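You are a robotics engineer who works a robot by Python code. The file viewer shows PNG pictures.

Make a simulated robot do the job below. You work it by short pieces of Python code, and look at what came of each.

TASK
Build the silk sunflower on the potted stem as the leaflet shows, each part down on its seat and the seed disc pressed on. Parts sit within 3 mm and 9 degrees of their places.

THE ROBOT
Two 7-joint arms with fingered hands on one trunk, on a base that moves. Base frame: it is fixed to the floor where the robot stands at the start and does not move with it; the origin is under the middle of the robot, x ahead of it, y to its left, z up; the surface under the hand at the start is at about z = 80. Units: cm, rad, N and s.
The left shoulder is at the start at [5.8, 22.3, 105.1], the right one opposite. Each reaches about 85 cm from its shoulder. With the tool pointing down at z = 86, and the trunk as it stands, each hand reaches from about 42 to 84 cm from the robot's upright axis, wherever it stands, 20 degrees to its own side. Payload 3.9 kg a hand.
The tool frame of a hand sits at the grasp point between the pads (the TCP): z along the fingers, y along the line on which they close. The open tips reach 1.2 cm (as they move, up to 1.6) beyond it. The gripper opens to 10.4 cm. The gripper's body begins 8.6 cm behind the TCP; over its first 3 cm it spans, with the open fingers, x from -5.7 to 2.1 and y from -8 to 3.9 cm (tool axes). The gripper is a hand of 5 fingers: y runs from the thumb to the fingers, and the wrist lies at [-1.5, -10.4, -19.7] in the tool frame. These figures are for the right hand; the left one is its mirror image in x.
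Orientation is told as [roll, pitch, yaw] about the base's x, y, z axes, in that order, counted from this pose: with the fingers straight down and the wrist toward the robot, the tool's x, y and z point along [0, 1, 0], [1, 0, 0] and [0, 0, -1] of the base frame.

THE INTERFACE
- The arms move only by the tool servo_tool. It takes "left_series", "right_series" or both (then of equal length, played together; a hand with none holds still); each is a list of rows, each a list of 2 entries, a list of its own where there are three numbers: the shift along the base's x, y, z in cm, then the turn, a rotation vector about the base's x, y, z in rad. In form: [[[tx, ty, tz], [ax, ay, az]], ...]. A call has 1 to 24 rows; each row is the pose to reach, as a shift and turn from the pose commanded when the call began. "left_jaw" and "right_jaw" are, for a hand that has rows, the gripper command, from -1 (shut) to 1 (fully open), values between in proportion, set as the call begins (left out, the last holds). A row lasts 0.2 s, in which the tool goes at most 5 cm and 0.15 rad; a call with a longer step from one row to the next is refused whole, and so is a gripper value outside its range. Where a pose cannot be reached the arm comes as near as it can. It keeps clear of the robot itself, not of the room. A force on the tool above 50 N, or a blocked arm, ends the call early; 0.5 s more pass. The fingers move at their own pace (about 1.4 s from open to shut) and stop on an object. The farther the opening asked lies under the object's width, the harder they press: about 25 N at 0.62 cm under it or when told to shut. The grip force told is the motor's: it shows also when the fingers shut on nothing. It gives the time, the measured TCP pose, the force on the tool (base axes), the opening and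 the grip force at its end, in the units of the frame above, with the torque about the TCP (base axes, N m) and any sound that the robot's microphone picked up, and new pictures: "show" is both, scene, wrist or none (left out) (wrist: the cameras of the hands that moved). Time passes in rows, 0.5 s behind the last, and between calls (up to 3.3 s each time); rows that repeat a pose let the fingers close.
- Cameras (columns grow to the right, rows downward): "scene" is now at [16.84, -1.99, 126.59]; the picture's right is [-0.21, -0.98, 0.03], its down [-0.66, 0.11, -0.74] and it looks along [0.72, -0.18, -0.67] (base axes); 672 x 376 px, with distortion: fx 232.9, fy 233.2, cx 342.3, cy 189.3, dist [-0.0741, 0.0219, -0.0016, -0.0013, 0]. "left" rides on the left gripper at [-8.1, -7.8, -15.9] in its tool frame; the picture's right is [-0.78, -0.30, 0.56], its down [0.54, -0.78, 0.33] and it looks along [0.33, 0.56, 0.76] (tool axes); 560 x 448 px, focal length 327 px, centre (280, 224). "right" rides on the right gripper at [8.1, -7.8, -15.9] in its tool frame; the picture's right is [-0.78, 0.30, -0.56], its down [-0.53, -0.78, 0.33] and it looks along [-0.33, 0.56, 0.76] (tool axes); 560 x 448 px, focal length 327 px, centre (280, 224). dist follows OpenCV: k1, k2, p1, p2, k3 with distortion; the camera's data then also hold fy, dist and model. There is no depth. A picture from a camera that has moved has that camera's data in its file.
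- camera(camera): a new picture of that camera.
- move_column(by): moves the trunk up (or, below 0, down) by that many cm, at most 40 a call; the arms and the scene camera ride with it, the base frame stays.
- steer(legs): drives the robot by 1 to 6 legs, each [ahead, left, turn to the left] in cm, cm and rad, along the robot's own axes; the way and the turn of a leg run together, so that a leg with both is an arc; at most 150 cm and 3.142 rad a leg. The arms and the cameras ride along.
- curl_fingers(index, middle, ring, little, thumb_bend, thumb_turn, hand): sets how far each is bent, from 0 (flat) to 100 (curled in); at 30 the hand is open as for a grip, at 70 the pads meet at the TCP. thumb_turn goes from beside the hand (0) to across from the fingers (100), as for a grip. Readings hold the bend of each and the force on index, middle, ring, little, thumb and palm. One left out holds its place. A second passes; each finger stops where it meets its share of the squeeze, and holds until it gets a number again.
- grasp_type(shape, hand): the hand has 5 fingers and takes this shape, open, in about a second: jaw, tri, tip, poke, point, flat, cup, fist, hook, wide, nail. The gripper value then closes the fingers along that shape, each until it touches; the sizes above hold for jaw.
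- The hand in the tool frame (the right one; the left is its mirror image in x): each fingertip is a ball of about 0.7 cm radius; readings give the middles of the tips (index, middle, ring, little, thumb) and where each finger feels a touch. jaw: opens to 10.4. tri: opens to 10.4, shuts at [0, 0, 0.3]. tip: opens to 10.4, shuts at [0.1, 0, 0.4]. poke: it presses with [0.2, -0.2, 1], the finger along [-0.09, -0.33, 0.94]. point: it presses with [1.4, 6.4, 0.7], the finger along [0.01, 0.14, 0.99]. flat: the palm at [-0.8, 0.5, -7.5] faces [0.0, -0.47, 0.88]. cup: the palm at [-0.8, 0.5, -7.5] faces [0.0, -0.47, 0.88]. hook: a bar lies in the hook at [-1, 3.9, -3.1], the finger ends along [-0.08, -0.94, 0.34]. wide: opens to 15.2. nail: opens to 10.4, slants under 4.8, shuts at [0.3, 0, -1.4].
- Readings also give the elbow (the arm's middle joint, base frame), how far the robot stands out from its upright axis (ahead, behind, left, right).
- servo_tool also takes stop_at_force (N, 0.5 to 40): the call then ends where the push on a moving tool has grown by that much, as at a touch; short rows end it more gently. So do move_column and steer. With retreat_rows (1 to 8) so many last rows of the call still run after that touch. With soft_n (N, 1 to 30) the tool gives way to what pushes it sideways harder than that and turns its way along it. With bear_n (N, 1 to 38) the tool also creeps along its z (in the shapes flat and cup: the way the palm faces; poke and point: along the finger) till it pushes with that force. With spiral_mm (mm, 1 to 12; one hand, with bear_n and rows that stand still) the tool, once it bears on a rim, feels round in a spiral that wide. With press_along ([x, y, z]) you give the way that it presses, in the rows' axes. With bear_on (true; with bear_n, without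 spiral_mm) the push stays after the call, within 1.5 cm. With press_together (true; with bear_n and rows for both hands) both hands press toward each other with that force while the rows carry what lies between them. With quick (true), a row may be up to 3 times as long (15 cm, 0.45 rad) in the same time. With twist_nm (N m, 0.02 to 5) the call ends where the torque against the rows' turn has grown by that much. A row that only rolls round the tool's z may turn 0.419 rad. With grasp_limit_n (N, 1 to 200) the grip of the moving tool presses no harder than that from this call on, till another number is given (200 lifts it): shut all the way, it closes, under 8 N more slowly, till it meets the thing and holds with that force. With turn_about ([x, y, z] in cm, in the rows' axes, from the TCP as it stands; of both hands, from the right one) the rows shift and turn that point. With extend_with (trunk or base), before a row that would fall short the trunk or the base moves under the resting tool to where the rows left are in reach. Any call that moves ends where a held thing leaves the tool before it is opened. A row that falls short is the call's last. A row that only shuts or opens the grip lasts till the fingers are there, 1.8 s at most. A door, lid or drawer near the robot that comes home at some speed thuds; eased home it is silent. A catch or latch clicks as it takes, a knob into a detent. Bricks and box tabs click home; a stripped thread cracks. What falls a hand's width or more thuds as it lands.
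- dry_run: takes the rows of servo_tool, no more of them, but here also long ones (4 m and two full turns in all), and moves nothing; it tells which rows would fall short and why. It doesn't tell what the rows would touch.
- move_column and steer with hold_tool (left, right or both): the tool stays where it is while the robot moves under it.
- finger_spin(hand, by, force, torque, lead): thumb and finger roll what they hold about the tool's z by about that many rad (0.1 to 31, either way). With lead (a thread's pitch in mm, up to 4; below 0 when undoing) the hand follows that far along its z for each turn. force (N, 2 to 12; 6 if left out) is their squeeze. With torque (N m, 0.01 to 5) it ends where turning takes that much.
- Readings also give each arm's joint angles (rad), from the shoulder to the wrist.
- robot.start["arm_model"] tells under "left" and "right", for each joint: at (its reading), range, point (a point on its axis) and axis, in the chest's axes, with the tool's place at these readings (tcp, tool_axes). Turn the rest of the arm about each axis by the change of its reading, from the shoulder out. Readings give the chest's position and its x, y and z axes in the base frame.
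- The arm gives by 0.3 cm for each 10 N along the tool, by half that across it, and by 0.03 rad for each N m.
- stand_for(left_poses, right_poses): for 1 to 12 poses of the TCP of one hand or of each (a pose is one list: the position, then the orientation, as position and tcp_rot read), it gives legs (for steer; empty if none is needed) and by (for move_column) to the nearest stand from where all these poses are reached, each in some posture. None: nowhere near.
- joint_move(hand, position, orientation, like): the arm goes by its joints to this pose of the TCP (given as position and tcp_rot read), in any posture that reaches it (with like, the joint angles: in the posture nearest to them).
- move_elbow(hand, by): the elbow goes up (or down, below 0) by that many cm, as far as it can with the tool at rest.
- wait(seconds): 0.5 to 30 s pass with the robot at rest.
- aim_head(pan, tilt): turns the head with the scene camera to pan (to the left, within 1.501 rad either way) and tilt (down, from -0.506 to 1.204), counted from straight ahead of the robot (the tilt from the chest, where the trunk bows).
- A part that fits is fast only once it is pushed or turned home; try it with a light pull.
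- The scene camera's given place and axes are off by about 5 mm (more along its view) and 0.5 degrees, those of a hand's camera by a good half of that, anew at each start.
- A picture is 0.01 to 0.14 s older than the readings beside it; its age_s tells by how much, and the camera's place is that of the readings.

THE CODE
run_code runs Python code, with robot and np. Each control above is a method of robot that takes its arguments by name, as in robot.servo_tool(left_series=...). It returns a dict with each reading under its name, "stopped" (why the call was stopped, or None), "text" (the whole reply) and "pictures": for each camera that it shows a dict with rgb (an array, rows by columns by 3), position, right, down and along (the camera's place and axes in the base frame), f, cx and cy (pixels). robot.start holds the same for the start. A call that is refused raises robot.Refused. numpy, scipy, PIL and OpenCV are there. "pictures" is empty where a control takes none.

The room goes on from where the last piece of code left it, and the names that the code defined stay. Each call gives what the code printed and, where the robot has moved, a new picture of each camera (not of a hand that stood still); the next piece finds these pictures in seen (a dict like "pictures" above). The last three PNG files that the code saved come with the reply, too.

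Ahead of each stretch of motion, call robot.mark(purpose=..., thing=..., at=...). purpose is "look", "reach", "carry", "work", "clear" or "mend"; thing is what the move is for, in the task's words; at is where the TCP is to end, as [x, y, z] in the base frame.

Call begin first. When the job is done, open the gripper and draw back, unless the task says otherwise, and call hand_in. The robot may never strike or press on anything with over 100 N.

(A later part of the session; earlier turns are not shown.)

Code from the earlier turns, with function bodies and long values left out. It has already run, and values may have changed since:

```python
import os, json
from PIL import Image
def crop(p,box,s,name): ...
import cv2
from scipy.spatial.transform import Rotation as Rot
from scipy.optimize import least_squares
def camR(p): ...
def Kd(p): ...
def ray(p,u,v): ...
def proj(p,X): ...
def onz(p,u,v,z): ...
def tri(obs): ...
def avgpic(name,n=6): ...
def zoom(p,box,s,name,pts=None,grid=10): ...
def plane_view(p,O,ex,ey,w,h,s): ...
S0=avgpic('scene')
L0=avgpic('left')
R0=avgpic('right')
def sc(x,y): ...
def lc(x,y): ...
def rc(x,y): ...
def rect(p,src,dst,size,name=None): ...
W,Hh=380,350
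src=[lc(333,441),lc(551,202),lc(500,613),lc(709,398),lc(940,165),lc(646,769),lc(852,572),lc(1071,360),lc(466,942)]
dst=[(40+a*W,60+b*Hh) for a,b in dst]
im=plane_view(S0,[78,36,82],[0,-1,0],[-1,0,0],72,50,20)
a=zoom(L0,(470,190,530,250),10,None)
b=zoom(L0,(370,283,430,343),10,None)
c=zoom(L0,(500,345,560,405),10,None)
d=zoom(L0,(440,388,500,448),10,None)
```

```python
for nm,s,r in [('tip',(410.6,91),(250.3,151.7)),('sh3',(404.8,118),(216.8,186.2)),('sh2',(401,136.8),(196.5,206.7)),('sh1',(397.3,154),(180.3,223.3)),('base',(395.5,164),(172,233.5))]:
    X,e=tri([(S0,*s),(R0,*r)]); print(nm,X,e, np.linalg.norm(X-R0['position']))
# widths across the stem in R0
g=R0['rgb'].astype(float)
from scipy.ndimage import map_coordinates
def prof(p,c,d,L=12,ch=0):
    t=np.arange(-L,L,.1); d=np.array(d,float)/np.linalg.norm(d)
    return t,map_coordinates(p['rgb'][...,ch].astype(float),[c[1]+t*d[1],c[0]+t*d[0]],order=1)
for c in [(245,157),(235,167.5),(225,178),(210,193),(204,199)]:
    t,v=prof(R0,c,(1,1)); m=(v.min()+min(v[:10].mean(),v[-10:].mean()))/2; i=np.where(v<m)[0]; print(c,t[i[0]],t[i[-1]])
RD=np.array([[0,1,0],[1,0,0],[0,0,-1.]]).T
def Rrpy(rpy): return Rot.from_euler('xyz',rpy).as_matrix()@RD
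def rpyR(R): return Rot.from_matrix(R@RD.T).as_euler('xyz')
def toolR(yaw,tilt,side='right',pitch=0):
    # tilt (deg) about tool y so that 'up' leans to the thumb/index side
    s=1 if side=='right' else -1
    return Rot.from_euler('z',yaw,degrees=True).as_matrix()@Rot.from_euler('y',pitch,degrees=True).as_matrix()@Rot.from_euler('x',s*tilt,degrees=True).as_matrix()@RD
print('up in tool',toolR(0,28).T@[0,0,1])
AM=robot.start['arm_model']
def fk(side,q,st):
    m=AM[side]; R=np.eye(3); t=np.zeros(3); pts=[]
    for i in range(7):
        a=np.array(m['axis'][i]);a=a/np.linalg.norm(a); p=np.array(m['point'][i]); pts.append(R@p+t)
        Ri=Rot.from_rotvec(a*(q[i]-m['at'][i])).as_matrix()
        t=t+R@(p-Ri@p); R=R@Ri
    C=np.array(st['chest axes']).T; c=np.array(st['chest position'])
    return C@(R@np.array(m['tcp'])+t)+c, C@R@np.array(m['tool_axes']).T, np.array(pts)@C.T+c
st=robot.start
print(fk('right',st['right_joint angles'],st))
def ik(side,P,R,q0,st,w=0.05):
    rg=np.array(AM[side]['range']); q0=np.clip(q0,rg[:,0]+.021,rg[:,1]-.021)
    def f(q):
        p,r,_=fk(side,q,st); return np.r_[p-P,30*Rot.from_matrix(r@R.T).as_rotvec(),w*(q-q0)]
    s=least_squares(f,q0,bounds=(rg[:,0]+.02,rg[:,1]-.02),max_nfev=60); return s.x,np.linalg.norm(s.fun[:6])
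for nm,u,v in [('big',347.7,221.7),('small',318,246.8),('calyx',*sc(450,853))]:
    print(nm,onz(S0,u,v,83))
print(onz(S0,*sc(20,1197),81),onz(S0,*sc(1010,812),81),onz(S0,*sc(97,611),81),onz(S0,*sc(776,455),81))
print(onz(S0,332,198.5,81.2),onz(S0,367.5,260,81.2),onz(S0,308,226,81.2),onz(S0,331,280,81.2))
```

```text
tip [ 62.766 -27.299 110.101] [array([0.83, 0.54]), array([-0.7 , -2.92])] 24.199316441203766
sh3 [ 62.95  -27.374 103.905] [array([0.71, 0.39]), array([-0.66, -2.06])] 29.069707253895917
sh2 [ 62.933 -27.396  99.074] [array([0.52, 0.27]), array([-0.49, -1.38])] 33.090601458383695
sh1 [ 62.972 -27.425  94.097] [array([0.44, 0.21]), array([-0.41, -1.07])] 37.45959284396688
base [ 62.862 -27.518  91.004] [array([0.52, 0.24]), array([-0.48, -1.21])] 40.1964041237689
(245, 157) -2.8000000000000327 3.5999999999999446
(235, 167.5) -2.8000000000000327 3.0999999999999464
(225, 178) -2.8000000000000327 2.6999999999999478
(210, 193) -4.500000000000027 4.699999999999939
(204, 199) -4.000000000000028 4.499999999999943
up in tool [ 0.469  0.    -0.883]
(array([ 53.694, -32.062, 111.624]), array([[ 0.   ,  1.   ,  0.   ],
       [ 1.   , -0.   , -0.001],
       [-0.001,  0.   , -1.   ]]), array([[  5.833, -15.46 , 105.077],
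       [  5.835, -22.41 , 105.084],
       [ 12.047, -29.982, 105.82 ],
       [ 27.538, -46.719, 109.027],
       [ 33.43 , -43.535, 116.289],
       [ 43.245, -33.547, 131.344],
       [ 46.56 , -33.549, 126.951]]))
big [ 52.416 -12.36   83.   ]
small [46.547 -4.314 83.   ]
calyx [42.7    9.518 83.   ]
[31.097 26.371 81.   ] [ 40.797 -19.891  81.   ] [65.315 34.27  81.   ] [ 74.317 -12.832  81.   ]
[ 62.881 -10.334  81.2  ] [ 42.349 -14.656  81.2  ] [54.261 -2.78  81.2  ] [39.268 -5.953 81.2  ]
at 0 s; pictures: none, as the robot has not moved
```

```python
st=robot.start
q0=np.array(st['right_joint angles'])
def track(side,poses,q,st,P0,R0_,n=8):
    out=[]
    for P,R in poses:
        rv=Rot.from_matrix(R@R0_.T).as_rotvec(); worst=0
        for k in range(1,n+1):
            q,e=ik(side,P0+(np.array(P)-P0)*k/n,Rot.from_rotvec(rv*k/n).as_matrix()@R0_,q,st,w=.3); worst=max(worst,e)
        P0,R0_=np.array(P,float),R; out.append((q.copy(),e,worst))
    return out
Pn=np.array(st['right_position']);Rn=Rrpy(st['right_tcp_rot'])
for nm,P in [('big',[52.4,-12.4,83]),('small',[46.5,-4.3,83]),('stemtop',[62.9,-27.3,113]),('seat1',[62.9,-27.3,96]),('red',[39.2,21.7,82.5]),('yellow',[55.6,21.4,82.5]),('disc',[67,-8,82.5])]:
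    for yaw in [-78,-33,12,35,57,80,102]:
        (q,e,w),=track('right',[(P,toolR(yaw,25))],q0,st,Pn,Rn,n=6)
        print(nm,yaw,q.round(2),round(e,2),fk('right',q,st)[2][3].round(0))
```

```text
big -78 [ 1.7   0.42 -1.68  1.91 -2.22  1.99 -0.23] 0.0 [ 36. -34. 104.]
big -33 [ 1.16  0.7  -1.07  2.14 -2.63  1.65 -1.29] 0.0 [ 28. -42.  91.]
big 12 [ 1.1   0.85 -0.9   1.95 -2.05  1.11 -2.28] 0.0 [ 25. -46.  92.]
big 35 [ 1.12  0.78 -0.85  1.73 -1.68  1.17 -2.89] 0.0 [ 26. -44.  92.]
big 57 [ 1.27  0.74 -1.    1.74 -1.57  1.24 -2.98] 6.95 [ 29. -43.  95.]
big 80 [ 1.27  0.62 -0.92  1.79 -1.57  1.49 -2.98] 15.57 [ 31. -40.  94.]
big 102 [ 1.15  0.35 -0.57  1.79 -1.49  1.99 -2.98] 22.75 [ 33. -33.  89.]
small -78 [ 1.83  0.15 -1.81  1.92 -1.96  1.99  0.09] 0.0 [ 38. -25. 107.]
small -33 [ 1.21  0.46 -1.22  2.23 -2.71  1.9  -1.08] 0.0 [ 32. -35.  90.]
small 12 [ 1.1   0.71 -1.    2.15 -2.28  1.25 -1.96] 0.0 [ 27. -43.  91.]
small 35 [ 1.12  0.7  -0.94  1.97 -1.89  1.15 -2.55] 0.0 [ 28. -42.  91.]
small 57 [ 1.24  0.65 -1.04  1.8  -1.57  1.19 -2.98] 1.54 [ 30. -41.  93.]
small 80 [ 1.28  0.53 -1.01  1.84 -1.57  1.4  -2.98] 10.06 [ 32. -37.  93.]
small 102 [ 1.11  0.21 -0.61  1.83 -1.57  1.99 -2.98] 17.58 [ 33. -28.  87.]
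stemtop -78 [ 2.13  0.56 -1.38  1.33 -2.16  1.99 -1.15] 0.0 [ 32. -38. 116.]
stemtop -33 [ 1.83  0.7  -0.83  1.42 -2.15  1.75 -1.95] 0.0 [ 32. -42. 109.]
stemtop 12 [ 1.85  0.64 -0.73  0.99 -1.73  1.67 -2.87] 0.0 [ 33. -41. 110.]
stemtop 35 [ 1.8   0.65 -0.68  1.06 -1.57  1.74 -2.98] 6.41 [ 33. -41. 108.]
stemtop 57 [ 1.69  0.54 -0.4   1.15 -1.57  1.98 -2.98] 14.0 [ 34. -39. 106.]
stemtop 80 [ 1.66  0.55 -0.45  1.23 -1.31  1.99 -2.98] 21.42 [ 34. -39. 105.]
stemtop 102 [ 1.63  0.54 -0.47  1.3  -1.06  1.99 -2.98] 28.43 [ 35. -38. 104.]
seat1 -78 [ 1.6   0.64 -1.12  1.63 -2.49  1.99 -1.03] 0.0 [ 33. -41. 102.]
seat1 -33 [ 1.42  0.86 -0.85  1.71 -2.25  1.49 -1.79] 0.0 [ 28. -46.  99.]
seat1 12 [ 1.42  0.81 -0.73  1.32 -1.69  1.37 -2.85] 0.0 [ 29. -45.  99.]
seat1 35 [ 1.45  0.79 -0.75  1.34 -1.57  1.46 -2.98] 6.9 [ 29. -45. 100.]
seat1 57 [ 1.4   0.7  -0.58  1.43 -1.57  1.69 -2.98] 15.42 [ 31. -43.  98.]
seat1 80 [ 1.35  0.55 -0.37  1.46 -1.48  1.99 -2.98] 23.28 [ 33. -39.  96.]
seat1 102 [ 1.37  0.55 -0.46  1.53 -1.26  1.99 -2.98] 30.41 [ 33. -39.  97.]
red -78 [ 1.72 -0.38 -1.68  1.47 -1.95  1.99  0.11] 7.43 [ 35.  -8. 104.]
red -33 [ 1.49 -0.35 -1.58  1.63 -2.53  1.95 -0.62] 0.0 [35. -9. 98.]
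red 12 [ 1.29 -0.05 -1.38  1.84 -2.62  1.47 -1.49] 0.0 [ 35. -19.  91.]
red 35 [ 1.26  0.02 -1.28  1.77 -2.36  1.23 -2.01] 0.0 [ 35. -21.  90.]
red 57 [ 1.26 -0.   -1.2   1.59 -2.    1.15 -2.58] 0.0 [ 35. -21.  91.]
red 80 [ 1.45 -0.02 -1.36  1.44 -1.57  1.07 -2.98] 2.74 [ 37. -20.  96.]
red 102 [ 1.5  -0.05 -1.39  1.55 -1.57  1.14 -2.98] 11.45 [ 38. -19.  98.]
yellow -78 [ 1.61 -0.38 -1.57  1.04 -2.33  1.88 -0.36] 6.97 [ 35.  -8. 101.]
yellow -33 [ 1.41 -0.32 -1.35  1.16 -2.75  1.62 -1.09] 0.0 [ 35. -10.  96.]
yellow 12 [ 1.35 -0.09 -1.21  1.29 -2.45  1.15 -1.92] 0.0 [ 36. -18.  93.]
yellow 35 [ 1.36 -0.1  -1.11  1.1  -2.09  1.04 -2.57] 0.0 [ 36. -17.  94.]
yellow 57 [ 1.52 -0.08 -1.35  0.99 -1.57  0.95 -2.98] 2.98 [ 38. -18.  99.]
yellow 80 [ 1.56 -0.03 -1.41  1.2  -1.57  0.98 -2.98] 11.98 [ 38. -19. 100.]
yellow 102 [ 1.63 -0.01 -1.51  1.37 -1.57  0.97 -2.98] 20.68 [ 38. -20. 102.]
disc -78 [ 1.4   0.09 -1.16  1.17 -2.82  1.88 -0.87] 0.0 [ 37. -23.  95.]
disc -33 [ 1.3   0.39 -1.08  1.5  -2.65  1.4  -1.5 ] 0.0 [ 34. -33.  93.]
disc 12 [ 1.29  0.45 -0.93  1.26 -2.01  1.07 -2.6 ] 0.0 [ 34. -35.  93.]
disc 35 [ 1.47  0.48 -1.22  1.16 -1.57  0.99 -2.98] 3.7 [ 35. -36.  98.]
disc 57 [ 1.52  0.51 -1.3   1.33 -1.57  1.03 -2.98] 12.44 [ 35. -37.  99.]
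disc 80 [ 1.62  0.52 -1.44  1.49 -1.57  1.02 -2.98] 21.55 [ 35. -37. 102.]
disc 102 [ 2.19  0.3  -2.55  1.74 -1.67  0.01 -2.98] 29.22 [ 35. -31. 117.]
at 0 s; pictures: none, as the robot has not moved
```

```python
robot.mark(purpose='reach',thing='large pair of leaves',at=[52.4,-12.4,83])
r=robot.grasp_type(shape='tip',hand='right'); print(r['text']); last=r
R1=avgpic('right');S1=avgpic('scene')
zoom(S1,(420,0,560,130),8,'a.png')
zoom(R1,(200,130,560,448),3,'b.png',grid=20);
```

```text
time: 0.9
left_position: [52.48, 20.43, 116.6]
left_tcp_rot: [0.002, 0.002, 0.002]
left_wrist_force: [-0.4, -1.1, 0.1]
left_ft_torque: [-0.01, -0.03, 0.01]
left_gripper_width: 10.38
left_finger_force: 0.0
left_shape: jaw
left_bend: [30.0, 30.0, 30.0, 30.0, 30.0, 97.0]
left_finger forces: [0.1, 0.0, 0.0, 0.0, 0.0, 0.0]
left_fingertips: [[-0.64, 5.78, 0.25], [1.09, 5.91, 0.41], [2.75, 6.05, 0.11], [4.31, 5.7, -1.9], [0.02, -5.92, 0.2]]
left_joint angles: [2.042, 0.623, -0.93, 1.553, 1.262, -1.984, 0.777]
left_elbow: [31.8, 40.0, 114.61]
right_position: [53.95, -31.99, 111.43]
right_tcp_rot: [0.0, 0.002, 0.002]
right_wrist_force: [0.3, -0.5, 0.0]
right_ft_torque: [-0.02, -0.04, -0.01]
right_gripper_width: 10.28
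right_finger_force: 0.0
right_shape: tip
right_bend: [31.0, 90.0, 92.0, 92.0, 30.0, 97.0]
right_finger forces: [0.0, 0.0, 0.0, 0.1, 0.1, 0.0]
right_fingertips: [[0.06, 5.81, 0.3], [-0.9, -0.4, -4.22], [-2.55, -0.74, -4.98], [-3.7, -0.86, -5.58], [0.02, -5.89, 0.2]]
right_joint angles: [1.857, 0.88, -0.836, 1.587, -1.908, 1.873, -2.609]
right_elbow: [27.62, -46.57, 109.01]
trunk travel left (down, up): [-17.5, 21.6]
robot x, y, heading: [-0.24, -0.44, 0.005]
stands out: [60.6, 42.3, 48.1, 54.5]
chest position: [2.12, -0.16, 105.68]
chest axes: [[0.9857, 0.0001, -0.1687], [0.0, 1.0, 0.0005], [0.1687, -0.0005, 0.9857]]
head pan, tilt: [-0.209, 0.564]
at 1 s; pictures: scene, a.png, b.png
```

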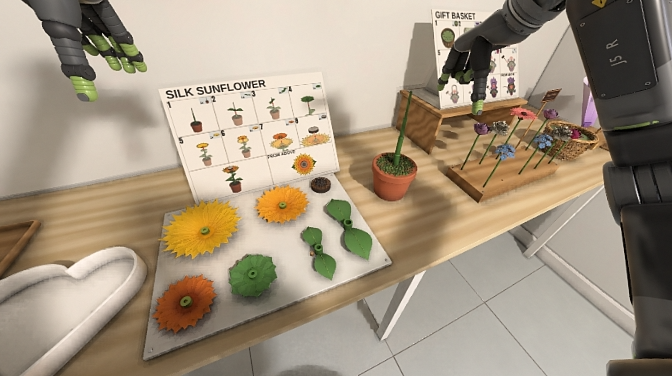

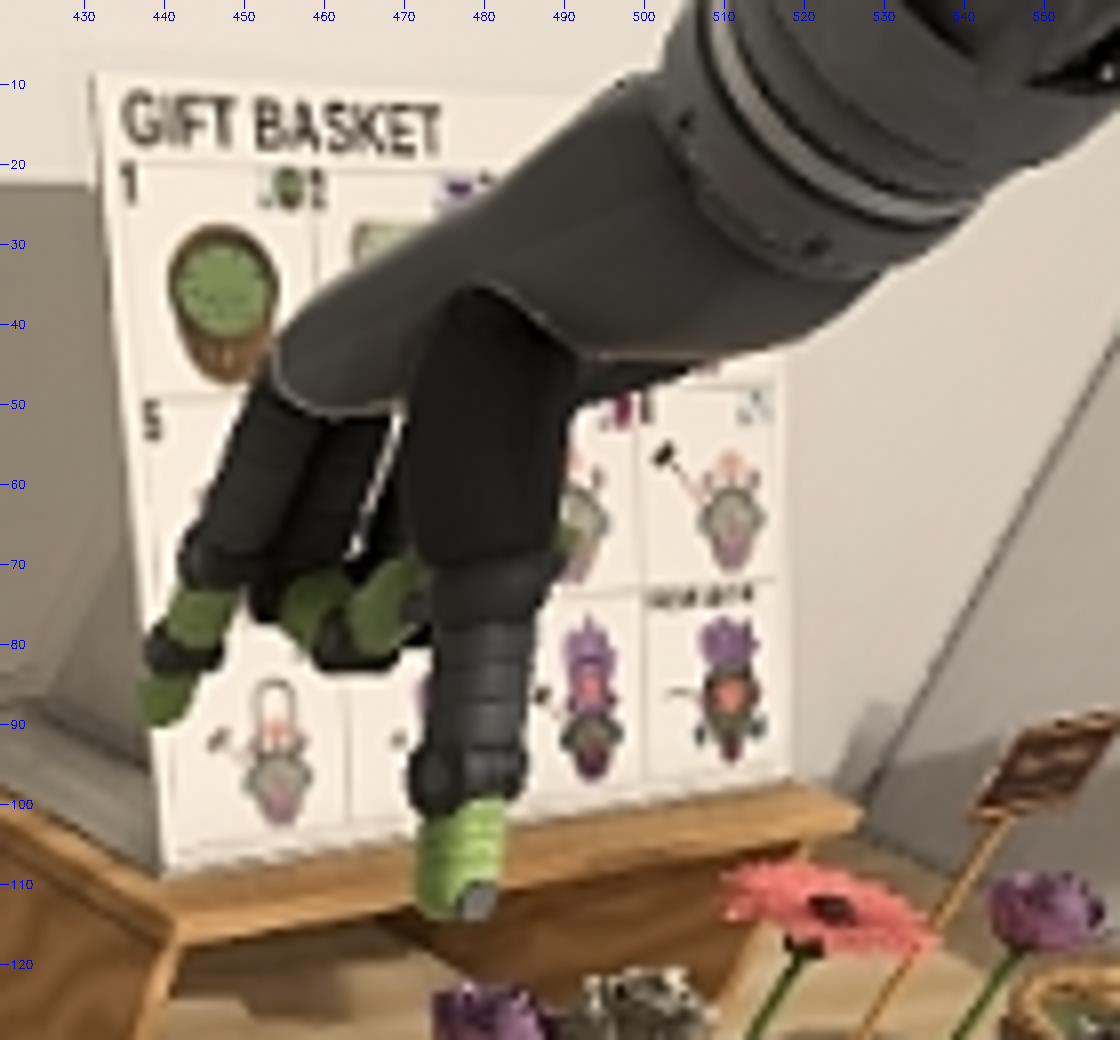

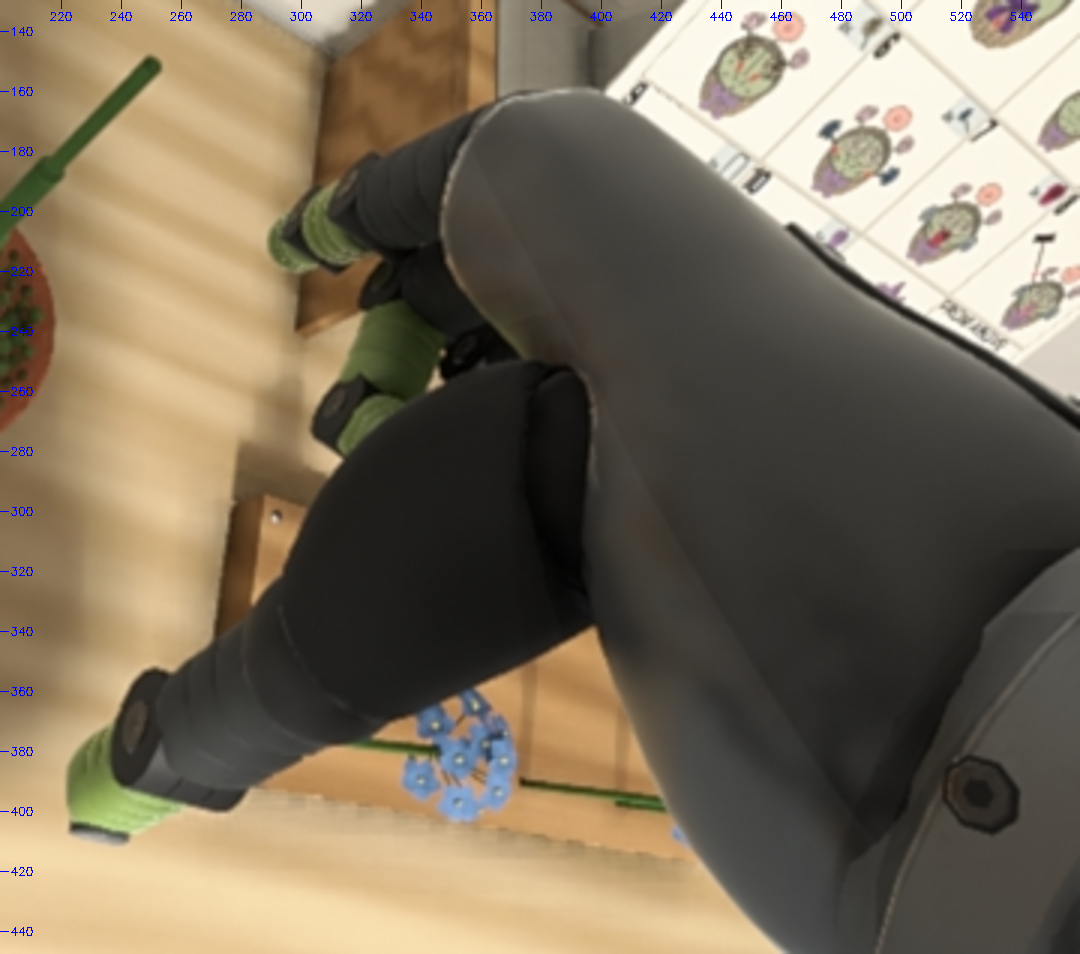

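```python
def pose(st=None):
    st=st or last; return np.array(st['right_position'],float),Rrpy(st['right_tcp_rot'])
# nominal camera in the tool frame, from the given data
P_,R_=pose(robot.start); p_=robot.start['pictures']['right']
CAMt=R_.T@(p_['position']-P_); CAMR=camR(p_)@R_; print(CAMt,CAMR)
def vcam(P,R): return dict(position=P+R@CAMt,right=R@CAMR[0],down=R@CAMR[1],along=R@CAMR[2],f=327.2,cx=280.,cy=224.)
from scipy.interpolate import CubicSpline
from scipy.spatial.transform import RotationSpline, Slerp
def plan(wps,v=3.0,w=0.12,start=None,ease=True,nmin=1):
    # smooth rows through waypoints [(P,R),...]; v cm and w rad a row at most
    P0,R0_=start or pose()
    Ps=np.array([P0]+[np.array(p,float) for p,_ in wps]); Rs=Rot.from_matrix([R0_]+[r for _,r in wps])
    d=[max(np.linalg.norm(Ps[i+1]-Ps[i])/v,(Rs[i+1]*Rs[i].inv()).magnitude()/w,1e-3) for i in range(len(wps))]
    T=np.r_[0,np.cumsum(d)]
    from scipy.interpolate import PchipInterpolator
    fp=PchipInterpolator(T,Ps); fr=Slerp(T,Rs)
    n=max(nmin,int(np.ceil(T[-1]*(1.2 if ease else 1))))
    while True:
        s=np.arange(1,n+1)/n
        if ease and n>3: s=0.6*s+0.4*(3*s*s-2*s**3)
        t=np.minimum(s*T[-1],T[-1]); PP=fp(t); RR=fr(t)
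        dp=np.linalg.norm(np.diff(np.vstack([P0,PP]),axis=0),axis=1).max()
        R2=Rot.concatenate([Rs[0],RR]); dr=(R2[1:]*R2[:-1].inv()).magnitude().max()
        if dp<4.9 and dr<0.147: break
        n+=1
    rows=[[(PP[i]-P0).tolist(),(RR[i]*Rs[0].inv()).as_rotvec().tolist()] for i in range(n)]
    return rows,PP,RR.as_matrix()
def brief(r):
    print('t',r['time'],'stopped',r['stopped'],'P',r['right_position'],'rpy',r['right_tcp_rot'],'F',r['right_wrist_force'],'T',r['right_ft_torque'],'w',r['right_gripper_width'],'grip',r['right_finger_force'],r['right_finger forces'])
    print('  tips',r['right_fingertips'][0],r['right_fingertips'][4],'q',r['right_joint angles'],'chest',r['chest position'])
    keys=set(k for k in r if k not in ('text','pictures'))
    ex=[l for l in r['text'].split('\n') if l.split(':')[0] not in keys or l.split(':')[0] not in robot.start]
    if ex: print('  EXTRA',ex)
def go(wps,v=3.0,w=0.12,ease=True,nmin=1,hold=0,**kw):
    global last
    rows,PP,RR=plan(wps,v,w,ease=ease,nmin=nmin); rows+= [rows[-1]]*hold
    assert len(rows)<=24,len(rows)
    last=robot.servo_tool(right_series=rows,**kw); brief(last); return last
def jaw(wd): return wd/10.3*2-1
PICS={}
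def snap(name,scene=True,n=4):
    p=avgpic('right',n); p['st']={k:v for k,v in last.items() if k!='pictures'}; p['cam']='right'; PICS['R'+name]=p
    if scene:
        s=avgpic('scene',n); s['st']=p['st']; s['cam']='scene'; PICS['S'+name]=s
    return p
for nm,p,c in [('S0',S0,'scene'),('L0',L0,'left'),('R0',R0,'right')]:
    p['cam']=c; p['st']={k:v for k,v in robot.start.items() if k!='pictures'}; PICS[nm]=p
pts={'big':[52.4,-12.4,83],'small':[46.5,-4.3,83],'tip':[62.9,-27.3,110],'base':[62.9,-27.3,91],'disc':[67,-8,83],'calyx':[42.7,9.5,83],'screw':[42,-19,81]}
W1=(np.array([48.,-15,101]),toolR(-35,12)); W2=(np.array([52.4,-12.4,88]),toolR(-76,24))
for P,R in (W1,W2):
    c=vcam(P,R); print(c['position'],{k:proj(c,v).round(0).tolist() for k,v in pts.items()})
rows,PP,RR=plan([W1,W2,(np.array([52.4,-12.4,82.5]),toolR(-76,24))]); print(len(rows))
print(robot.dry_run(right_series=rows)['text'])
```

```text
[  7.966  -7.786 -15.924] [[-0.776  0.293 -0.559]
 [-0.534 -0.778  0.333]
 [-0.337  0.556  0.76 ]]
[ 44.192  -6.864 118.233] {'big': [176.0, 297.0], 'small': [90.0, 380.0], 'tip': [424.0, 12.0], 'base': [303.0, 169.0], 'disc': [117.0, 179.0], 'calyx': [-160.0, 509.0], 'screw': [252.0, 385.0]}
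[ 51.292  -4.652 105.788] {'big': [260.0, 310.0], 'small': [269.0, 489.0], 'tip': [365.0, -523.0], 'base': [267.0, 53.0], 'disc': [53.0, 243.0], 'calyx': [135.0, 1060.0], 'screw': [404.0, 323.0]}
18
every row is in reach
right fingertips at the last pose, as now bent (base frame): [[53.8, -17.9, 82.4], [49.7, -12.6, 86.1], [47.8, -12.6, 86.2], [46.5, -12.8, 86.2], [50.9, -6.6, 82.4]]
at 1 s; pictures: scene
```

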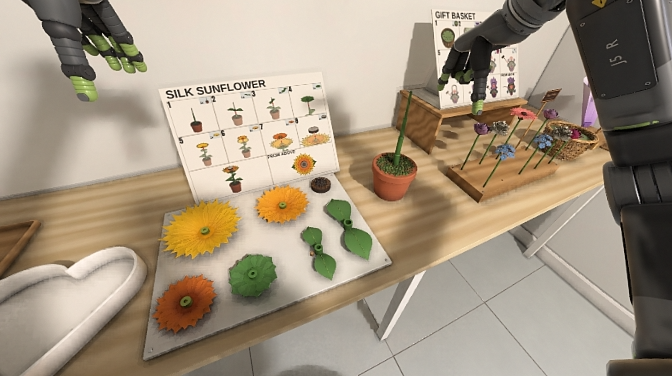

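```python
P_,R_=pose(); print(R_.T@(R1['position']-P_), camR(R1)@R_)
W1=(np.array([49.,-17.5,103.5]),toolR(-30,10))
c=vcam(*W1); print({k:proj(c,v).round(0).tolist() for k,v in pts.items()})
go([([51,-24,108.5],toolR(-16,5)),W1],right_jaw=jaw(4.2))
p=snap('1')
P_,R_=pose(); print(R_.T@(p['position']-P_), camR(p)@R_)
zoom(p,(0,0,560,448),2,'a.png',grid=40);
```

```text
[  7.975  -7.766 -15.934] [[-0.776  0.293 -0.558]
 [-0.533 -0.778  0.332]
 [-0.337  0.555  0.76 ]]
{'big': [147.0, 308.0], 'small': [49.0, 385.0], 'tip': [399.0, 62.0], 'base': [286.0, 193.0], 'disc': [104.0, 187.0], 'calyx': [-216.0, 494.0], 'screw': [213.0, 403.0]}
t 3.5 stopped None P [49.0, -17.4, 103.65] rpy [0.177, -0.002, -0.524] F [-0.7, -0.3, -0.9] T [0.01, 0.0, -0.02] w 4.23 grip 0.0 [0.0, 0.1, 0.1, 0.0, 0.1, 0.0]
  tips [-0.03, 2.95, 0.42] [0.02, -2.88, 0.29] q [2.07, 0.787, -1.389, 2.04, -1.843, 1.805, -1.401] chest [1.7, -0.08, 106.48]
  EXTRA ["right joints allow a turn about the tool's z of: [4.887, -1.222]"]
[  8.124  -7.704 -15.914] [[-0.776  0.295 -0.557]
 [-0.533 -0.778  0.332]
 [-0.336  0.555  0.761]]
at 4 s; pictures: scene, right, a.png
```

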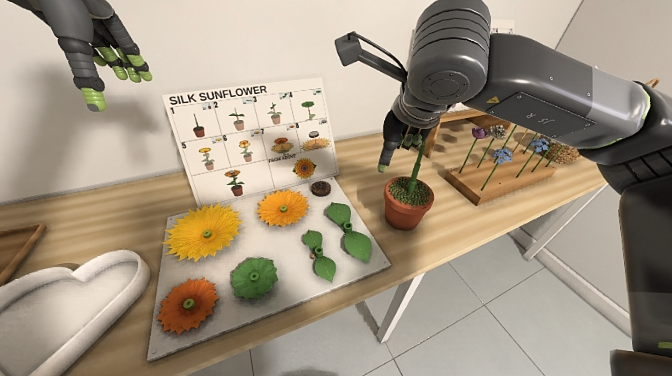

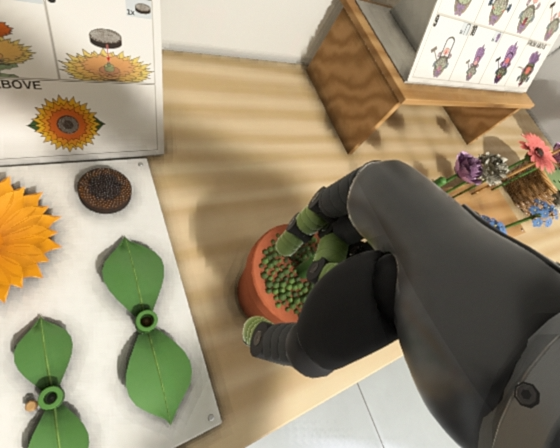

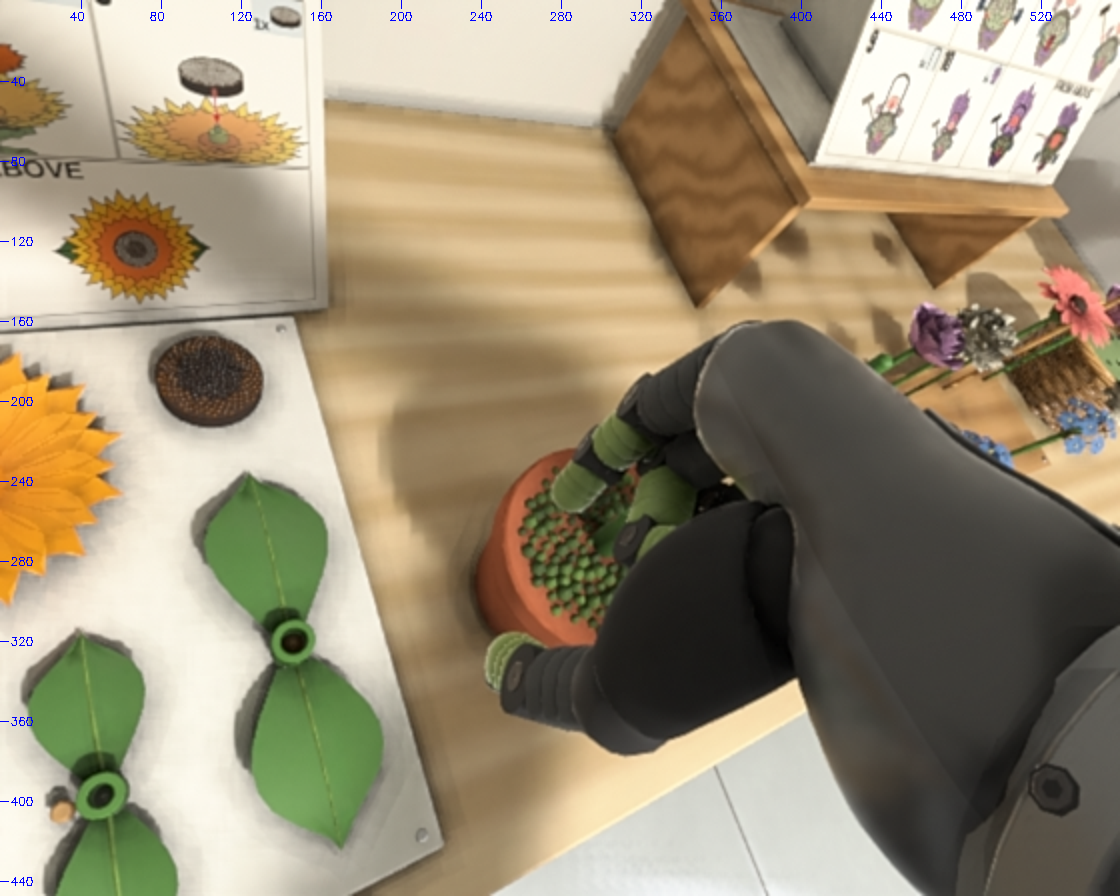

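```python
print(last['text'])
S1=PICS['S1'];R1=PICS['R1']
print(S1['position'],S1['along'])
zoom(S1,(330,20,480,240),6,'a.png')
zoom(R1,(225,190,385,350),7,'b.png')
print(onz(S0,394.2,164,90),onz(S1,409,191,90))
print(os.listdir('pics')[:50])
```

```text
time: 3.5
left_position: [52.3, 20.45, 116.63]
left_tcp_rot: [0.002, 0.004, 0.002]
left_wrist_force: [-0.4, 0.0, 0.0]
left_ft_torque: [0.0, 0.01, -0.01]
left_gripper_width: 10.34
left_finger_force: 0.1
left_shape: jaw
left_bend: [30.0, 30.0, 30.0, 30.0, 30.0, 97.0]
left_finger forces: [0.1, 0.0, 0.0, 0.0, 0.0, 0.0]
left_fingertips: [[-0.64, 5.78, 0.25], [1.09, 5.91, 0.41], [2.75, 6.05, 0.11], [4.31, 5.7, -1.9], [0.02, -5.92, 0.2]]
left_joint angles: [1.998, 0.625, -0.909, 1.569, 1.241, -1.986, 0.775]
left_elbow: [31.74, 40.03, 114.58]
right_position: [49.0, -17.4, 103.65]
right_tcp_rot: [0.177, -0.002, -0.524]
right_wrist_force: [-0.7, -0.3, -0.9]
right_ft_torque: [0.01, 0.0, -0.02]
right_gripper_width: 4.23
right_finger_force: 0.0
right_shape: tip
right_bend: [53.0, 93.0, 95.0, 96.0, 55.0, 100.0]
right_finger forces: [0.0, 0.1, 0.1, 0.0, 0.1, 0.0]
right_fingertips: [[-0.03, 2.95, 0.42], [-0.98, -0.43, -4.69], [-2.46, -0.7, -5.6], [-3.68, -0.78, -6.17], [0.02, -2.88, 0.29]]
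right_joint angles: [2.07, 0.787, -1.389, 2.04, -1.843, 1.805, -1.401]
right_elbow: [28.41, -44.19, 114.18]
right joints allow a turn about the tool's z of: [4.887, -1.222]
trunk travel left (down, up): [-17.5, 21.6]
robot x, y, heading: [-0.24, -0.44, 0.005]
stands out: [60.0, 42.1, 48.2, 51.0]
chest position: [1.7, -0.08, 106.48]
chest axes: [[0.9875, 0.0, -0.1579], [0.0, 1.0, 0.0], [0.1579, 0.0, 0.9875]]
head pan, tilt: [-0.209, 0.564]
[ 16.28  -1.93 127.53] [ 0.732 -0.176 -0.658]
[ 64.342 -27.776  90.   ] [ 54.545 -28.157  90.   ]
['001_scene.png', '021_right.json', '014_right.json', '001_right.png', '015_right.json', '016_right.json', '000_scene.png', '042_scene.png', '039_right.json', '031_scene.json', '044_scene.json', '000_left.json', '045_left.json', '006_scene.png', '018_right.png', '029_scene.png', '001_right.json', '015_right.png', '000_left.png', '002_scene.png', '008_left.png', '030_scene.json', '043_scene.json', '007_scene.png', '022_right.png', '039_right.png', '038_right.png', '041_scene.json', '010_left.json', '033_scene.png', '019_right.png', '027_scene.png', '000_scene.json', '035_right.png', '023_right.png', '041_scene.png', '013_left.json', '040_right.png', '011_left.png', '021_right.png', '005_scene.png', '037_right.png', '013_left.png', '027_scene.json', '008_left.json', '016_right.png', '044_scene.png', '005_scene.json', '012_left.png', '003_scene.json']
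at 4 s; pictures: a.png, b.png
```

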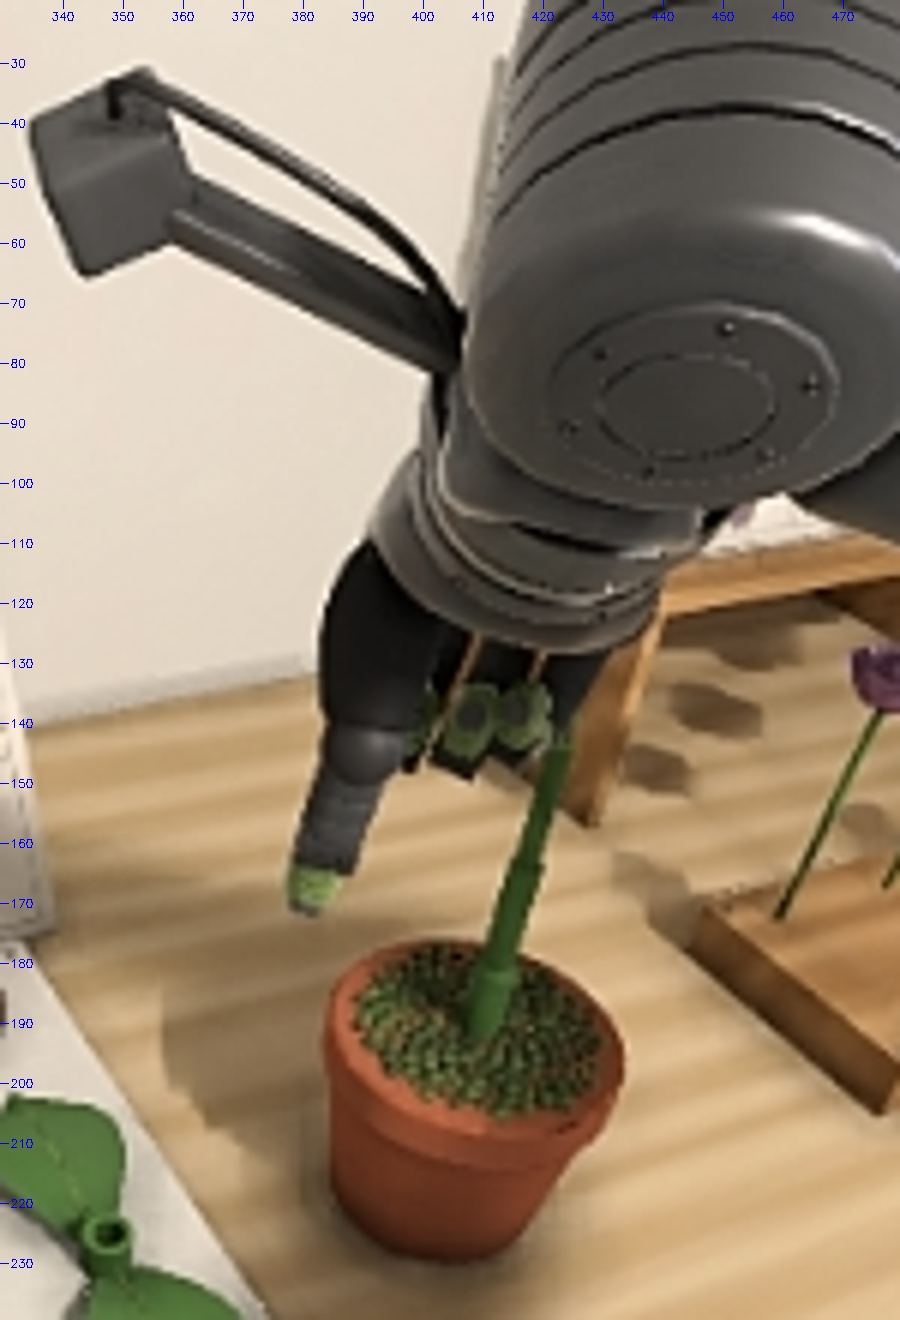

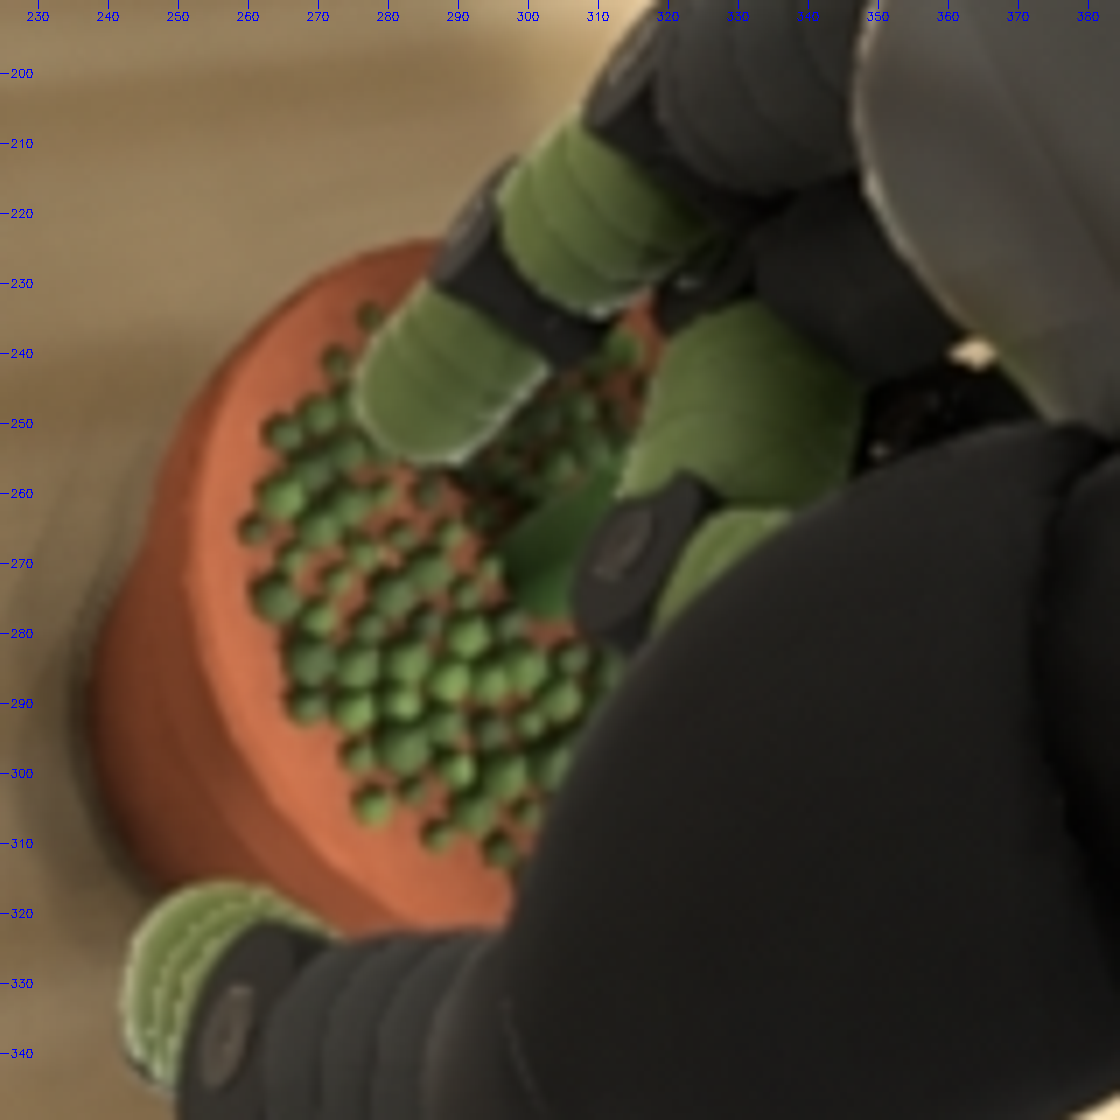

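```python
for z in (90.5,91):
    print(z,onz(R0,172,233.5,z),onz(R1,303.5,272,z),onz(S1,409.8,191,z))
print(tri([(S1,409.8,191),(R1,303.5,272)]))
c0=onz(R0,172,233.5,91); c1=onz(R1,303.5,272,91)
a=plane_view(R0,c0+[7,7,0.2],[0,-1,0],[-1,0,0],14,14,45); b=plane_view(R1,c1+[7,7,0.2],[0,-1,0],[-1,0,0],14,14,45)
Image.fromarray(np.hstack([a,b])).save('a.png')
a=zoom(R1,(120,295,175,350),12,None); b=zoom(R1,(18,370,73,425),12,None)
Image.fromarray(np.hstack([a,b])).save('b.png')
zoom(R1,(0,0,170,170),7,'c.png');
```

```text
90.5 [ 62.991 -27.685  90.5  ] [ 53.47  -27.566  90.5  ] [ 54.001 -28.006  90.5  ]
91 [ 62.763 -27.635  91.   ] [ 53.329 -27.26   91.   ] [ 53.491 -27.654  91.   ]
(array([ 53.298, -27.37 ,  91.126]), [array([-0.64,  0.27]), array([ 1.49, -0.13])])
at 4 s; pictures: a.png, b.png, c.png
```

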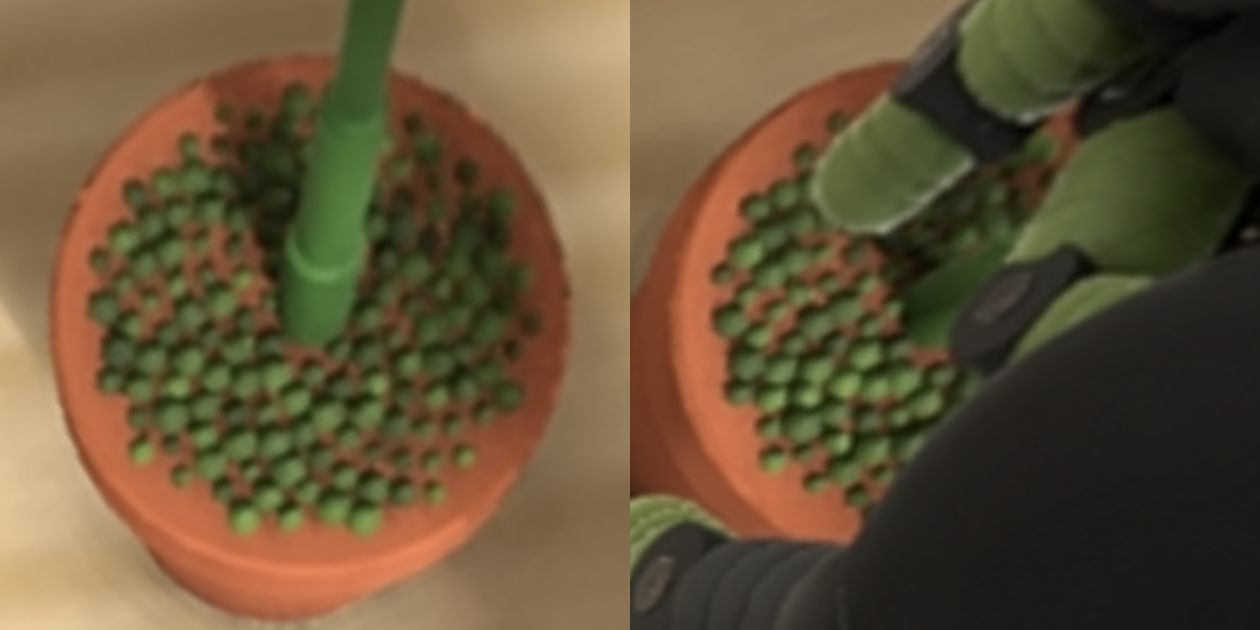

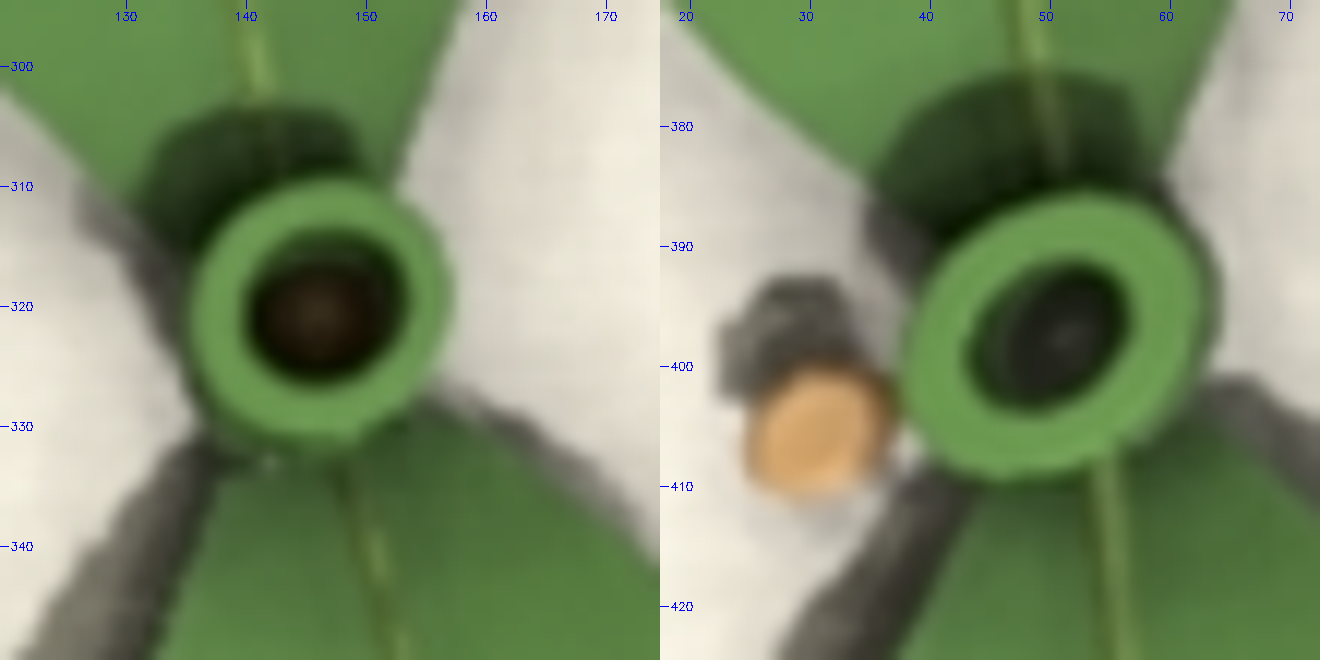

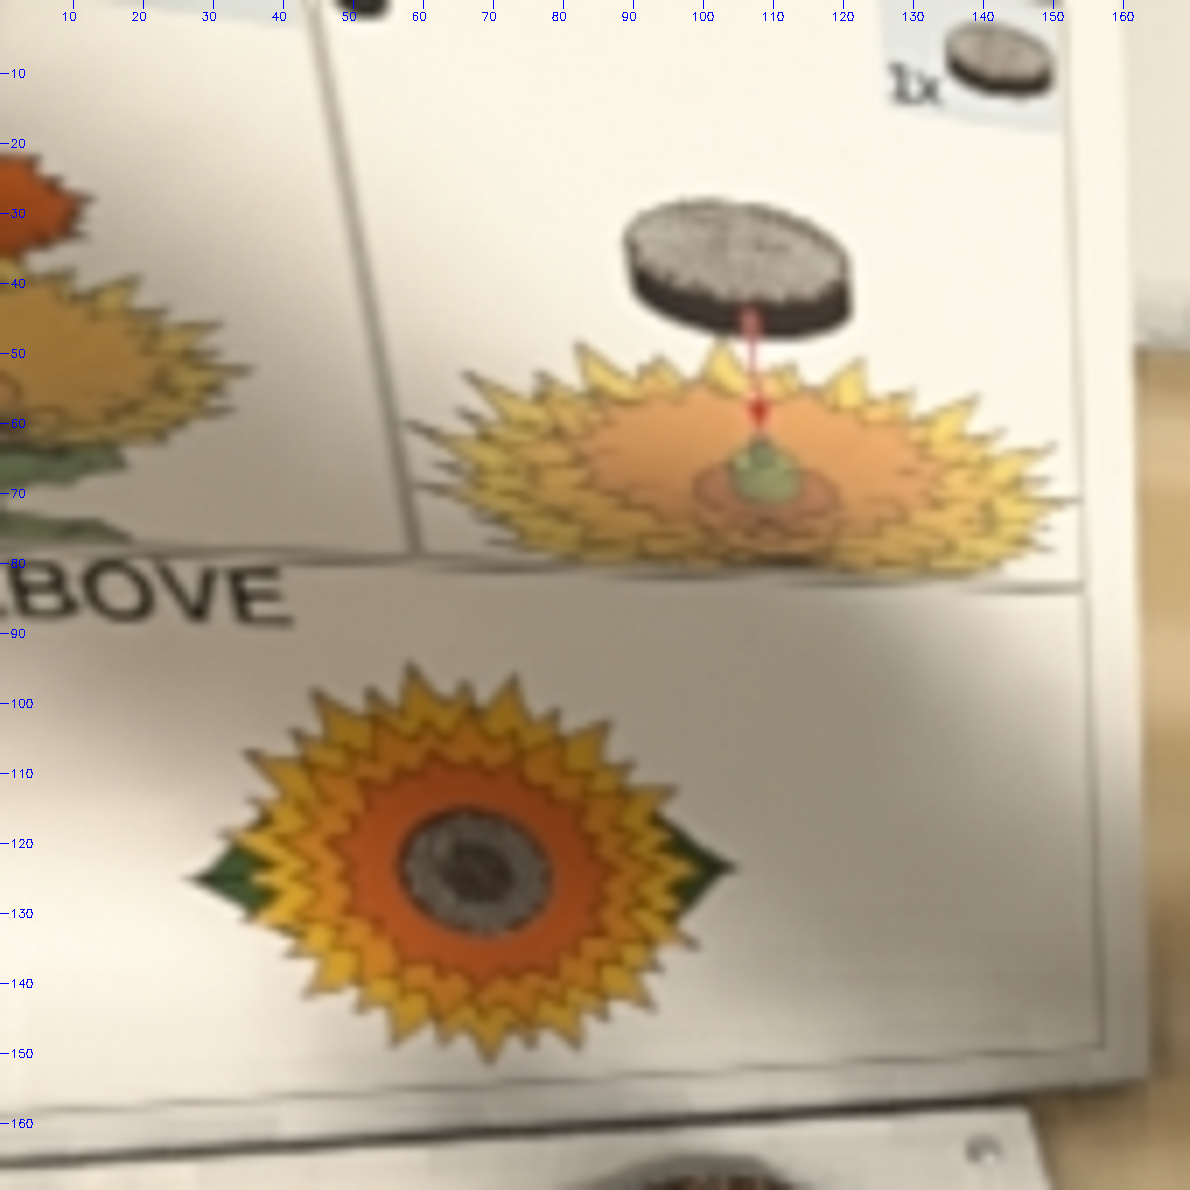

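```python
print(tri([(S0,347.7,221.7),(S1,347.3,225.2),(R1,146.5,320)]))
print(tri([(S0,318,246.8),(R1,50,397.3)]))
print(tri([(S0,332,198.5),(R1,123,235.5)]),tri([(S0,367.5,260),(R1,170,423)]))
print(tri([(S0,385.5,259.5),(R1,210.5,417.3)]))
W2=(np.array([52.0,-12.3,87.5]),toolR(-76,24))
rows,PP,RR=plan([([50.5,-13.5,96],toolR(-55,18)),W2]); print(robot.dry_run(right_series=rows)['text'])
```

```text
(array([ 51.156, -11.958,  84.516]), [array([-0.15,  0.09]), array([ 0.05, -0.09]), array([0.22, 0.05])])
(array([45.685, -4.266, 84.255]), [array([0.1 , 0.01]), array([-0.3 ,  0.01])])
(array([60.979, -9.878, 83.114]), [array([-0.4 , -0.06]), array([1.02, 0.28])]) (array([ 41.469, -14.098,  82.793]), [array([-0.53,  0.02]), array([1.2 , 0.05])])
(array([ 41.053, -18.102,  82.376]), [array([-0.49,  0.05]), array([1.03, 0.03])])
every row is in reach
right fingertips at the last pose, as now bent (base frame): [[52.7, -15.1, 87.1], [49.1, -12.6, 91.4], [47.3, -12.7, 91.5], [45.9, -13.0, 91.7], [51.2, -9.5, 87.2]]
at 4 s; pictures: scene
```

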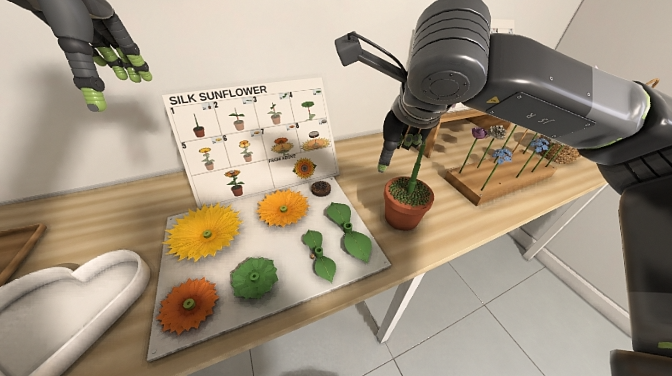

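```python
robot.mark(purpose='reach',thing='large pair of leaves',at=[51.2,-12.0,83.8])
RB=toolR(-76,24)
go([([50.3,-13.3,96.5],toolR(-55,18)),([51.2,-12.0,88.5],RB)])
p=snap('2')
P_,R_=pose(); print(R_.T@(p['position']-P_), camR(p)@R_)
zoom(p,(0,0,560,448),2,'a.png',grid=40);
```

```text
t 6.0 stopped None P [51.22, -11.75, 88.46] rpy [0.414, 0.001, -1.326] F [0.4, 0.5, 0.7] T [-0.01, 0.0, -0.03] w 4.23 grip 0.1 [0.0, 0.0, 0.1, 0.1, 0.1, 0.0]
  tips [-0.03, 2.95, 0.42] [0.02, -2.88, 0.29] q [2.108, 0.368, -1.963, 1.967, -1.862, 1.752, -0.14] chest [1.92, -0.08, 106.07]
  EXTRA ["right joints allow a turn about the tool's z of: [3.665, -2.443]"]
[  8.118  -7.636 -15.922] [[-0.776  0.297 -0.557]
 [-0.535 -0.777  0.332]
 [-0.334  0.556  0.761]]
at 6 s; pictures: scene, right, a.png
```

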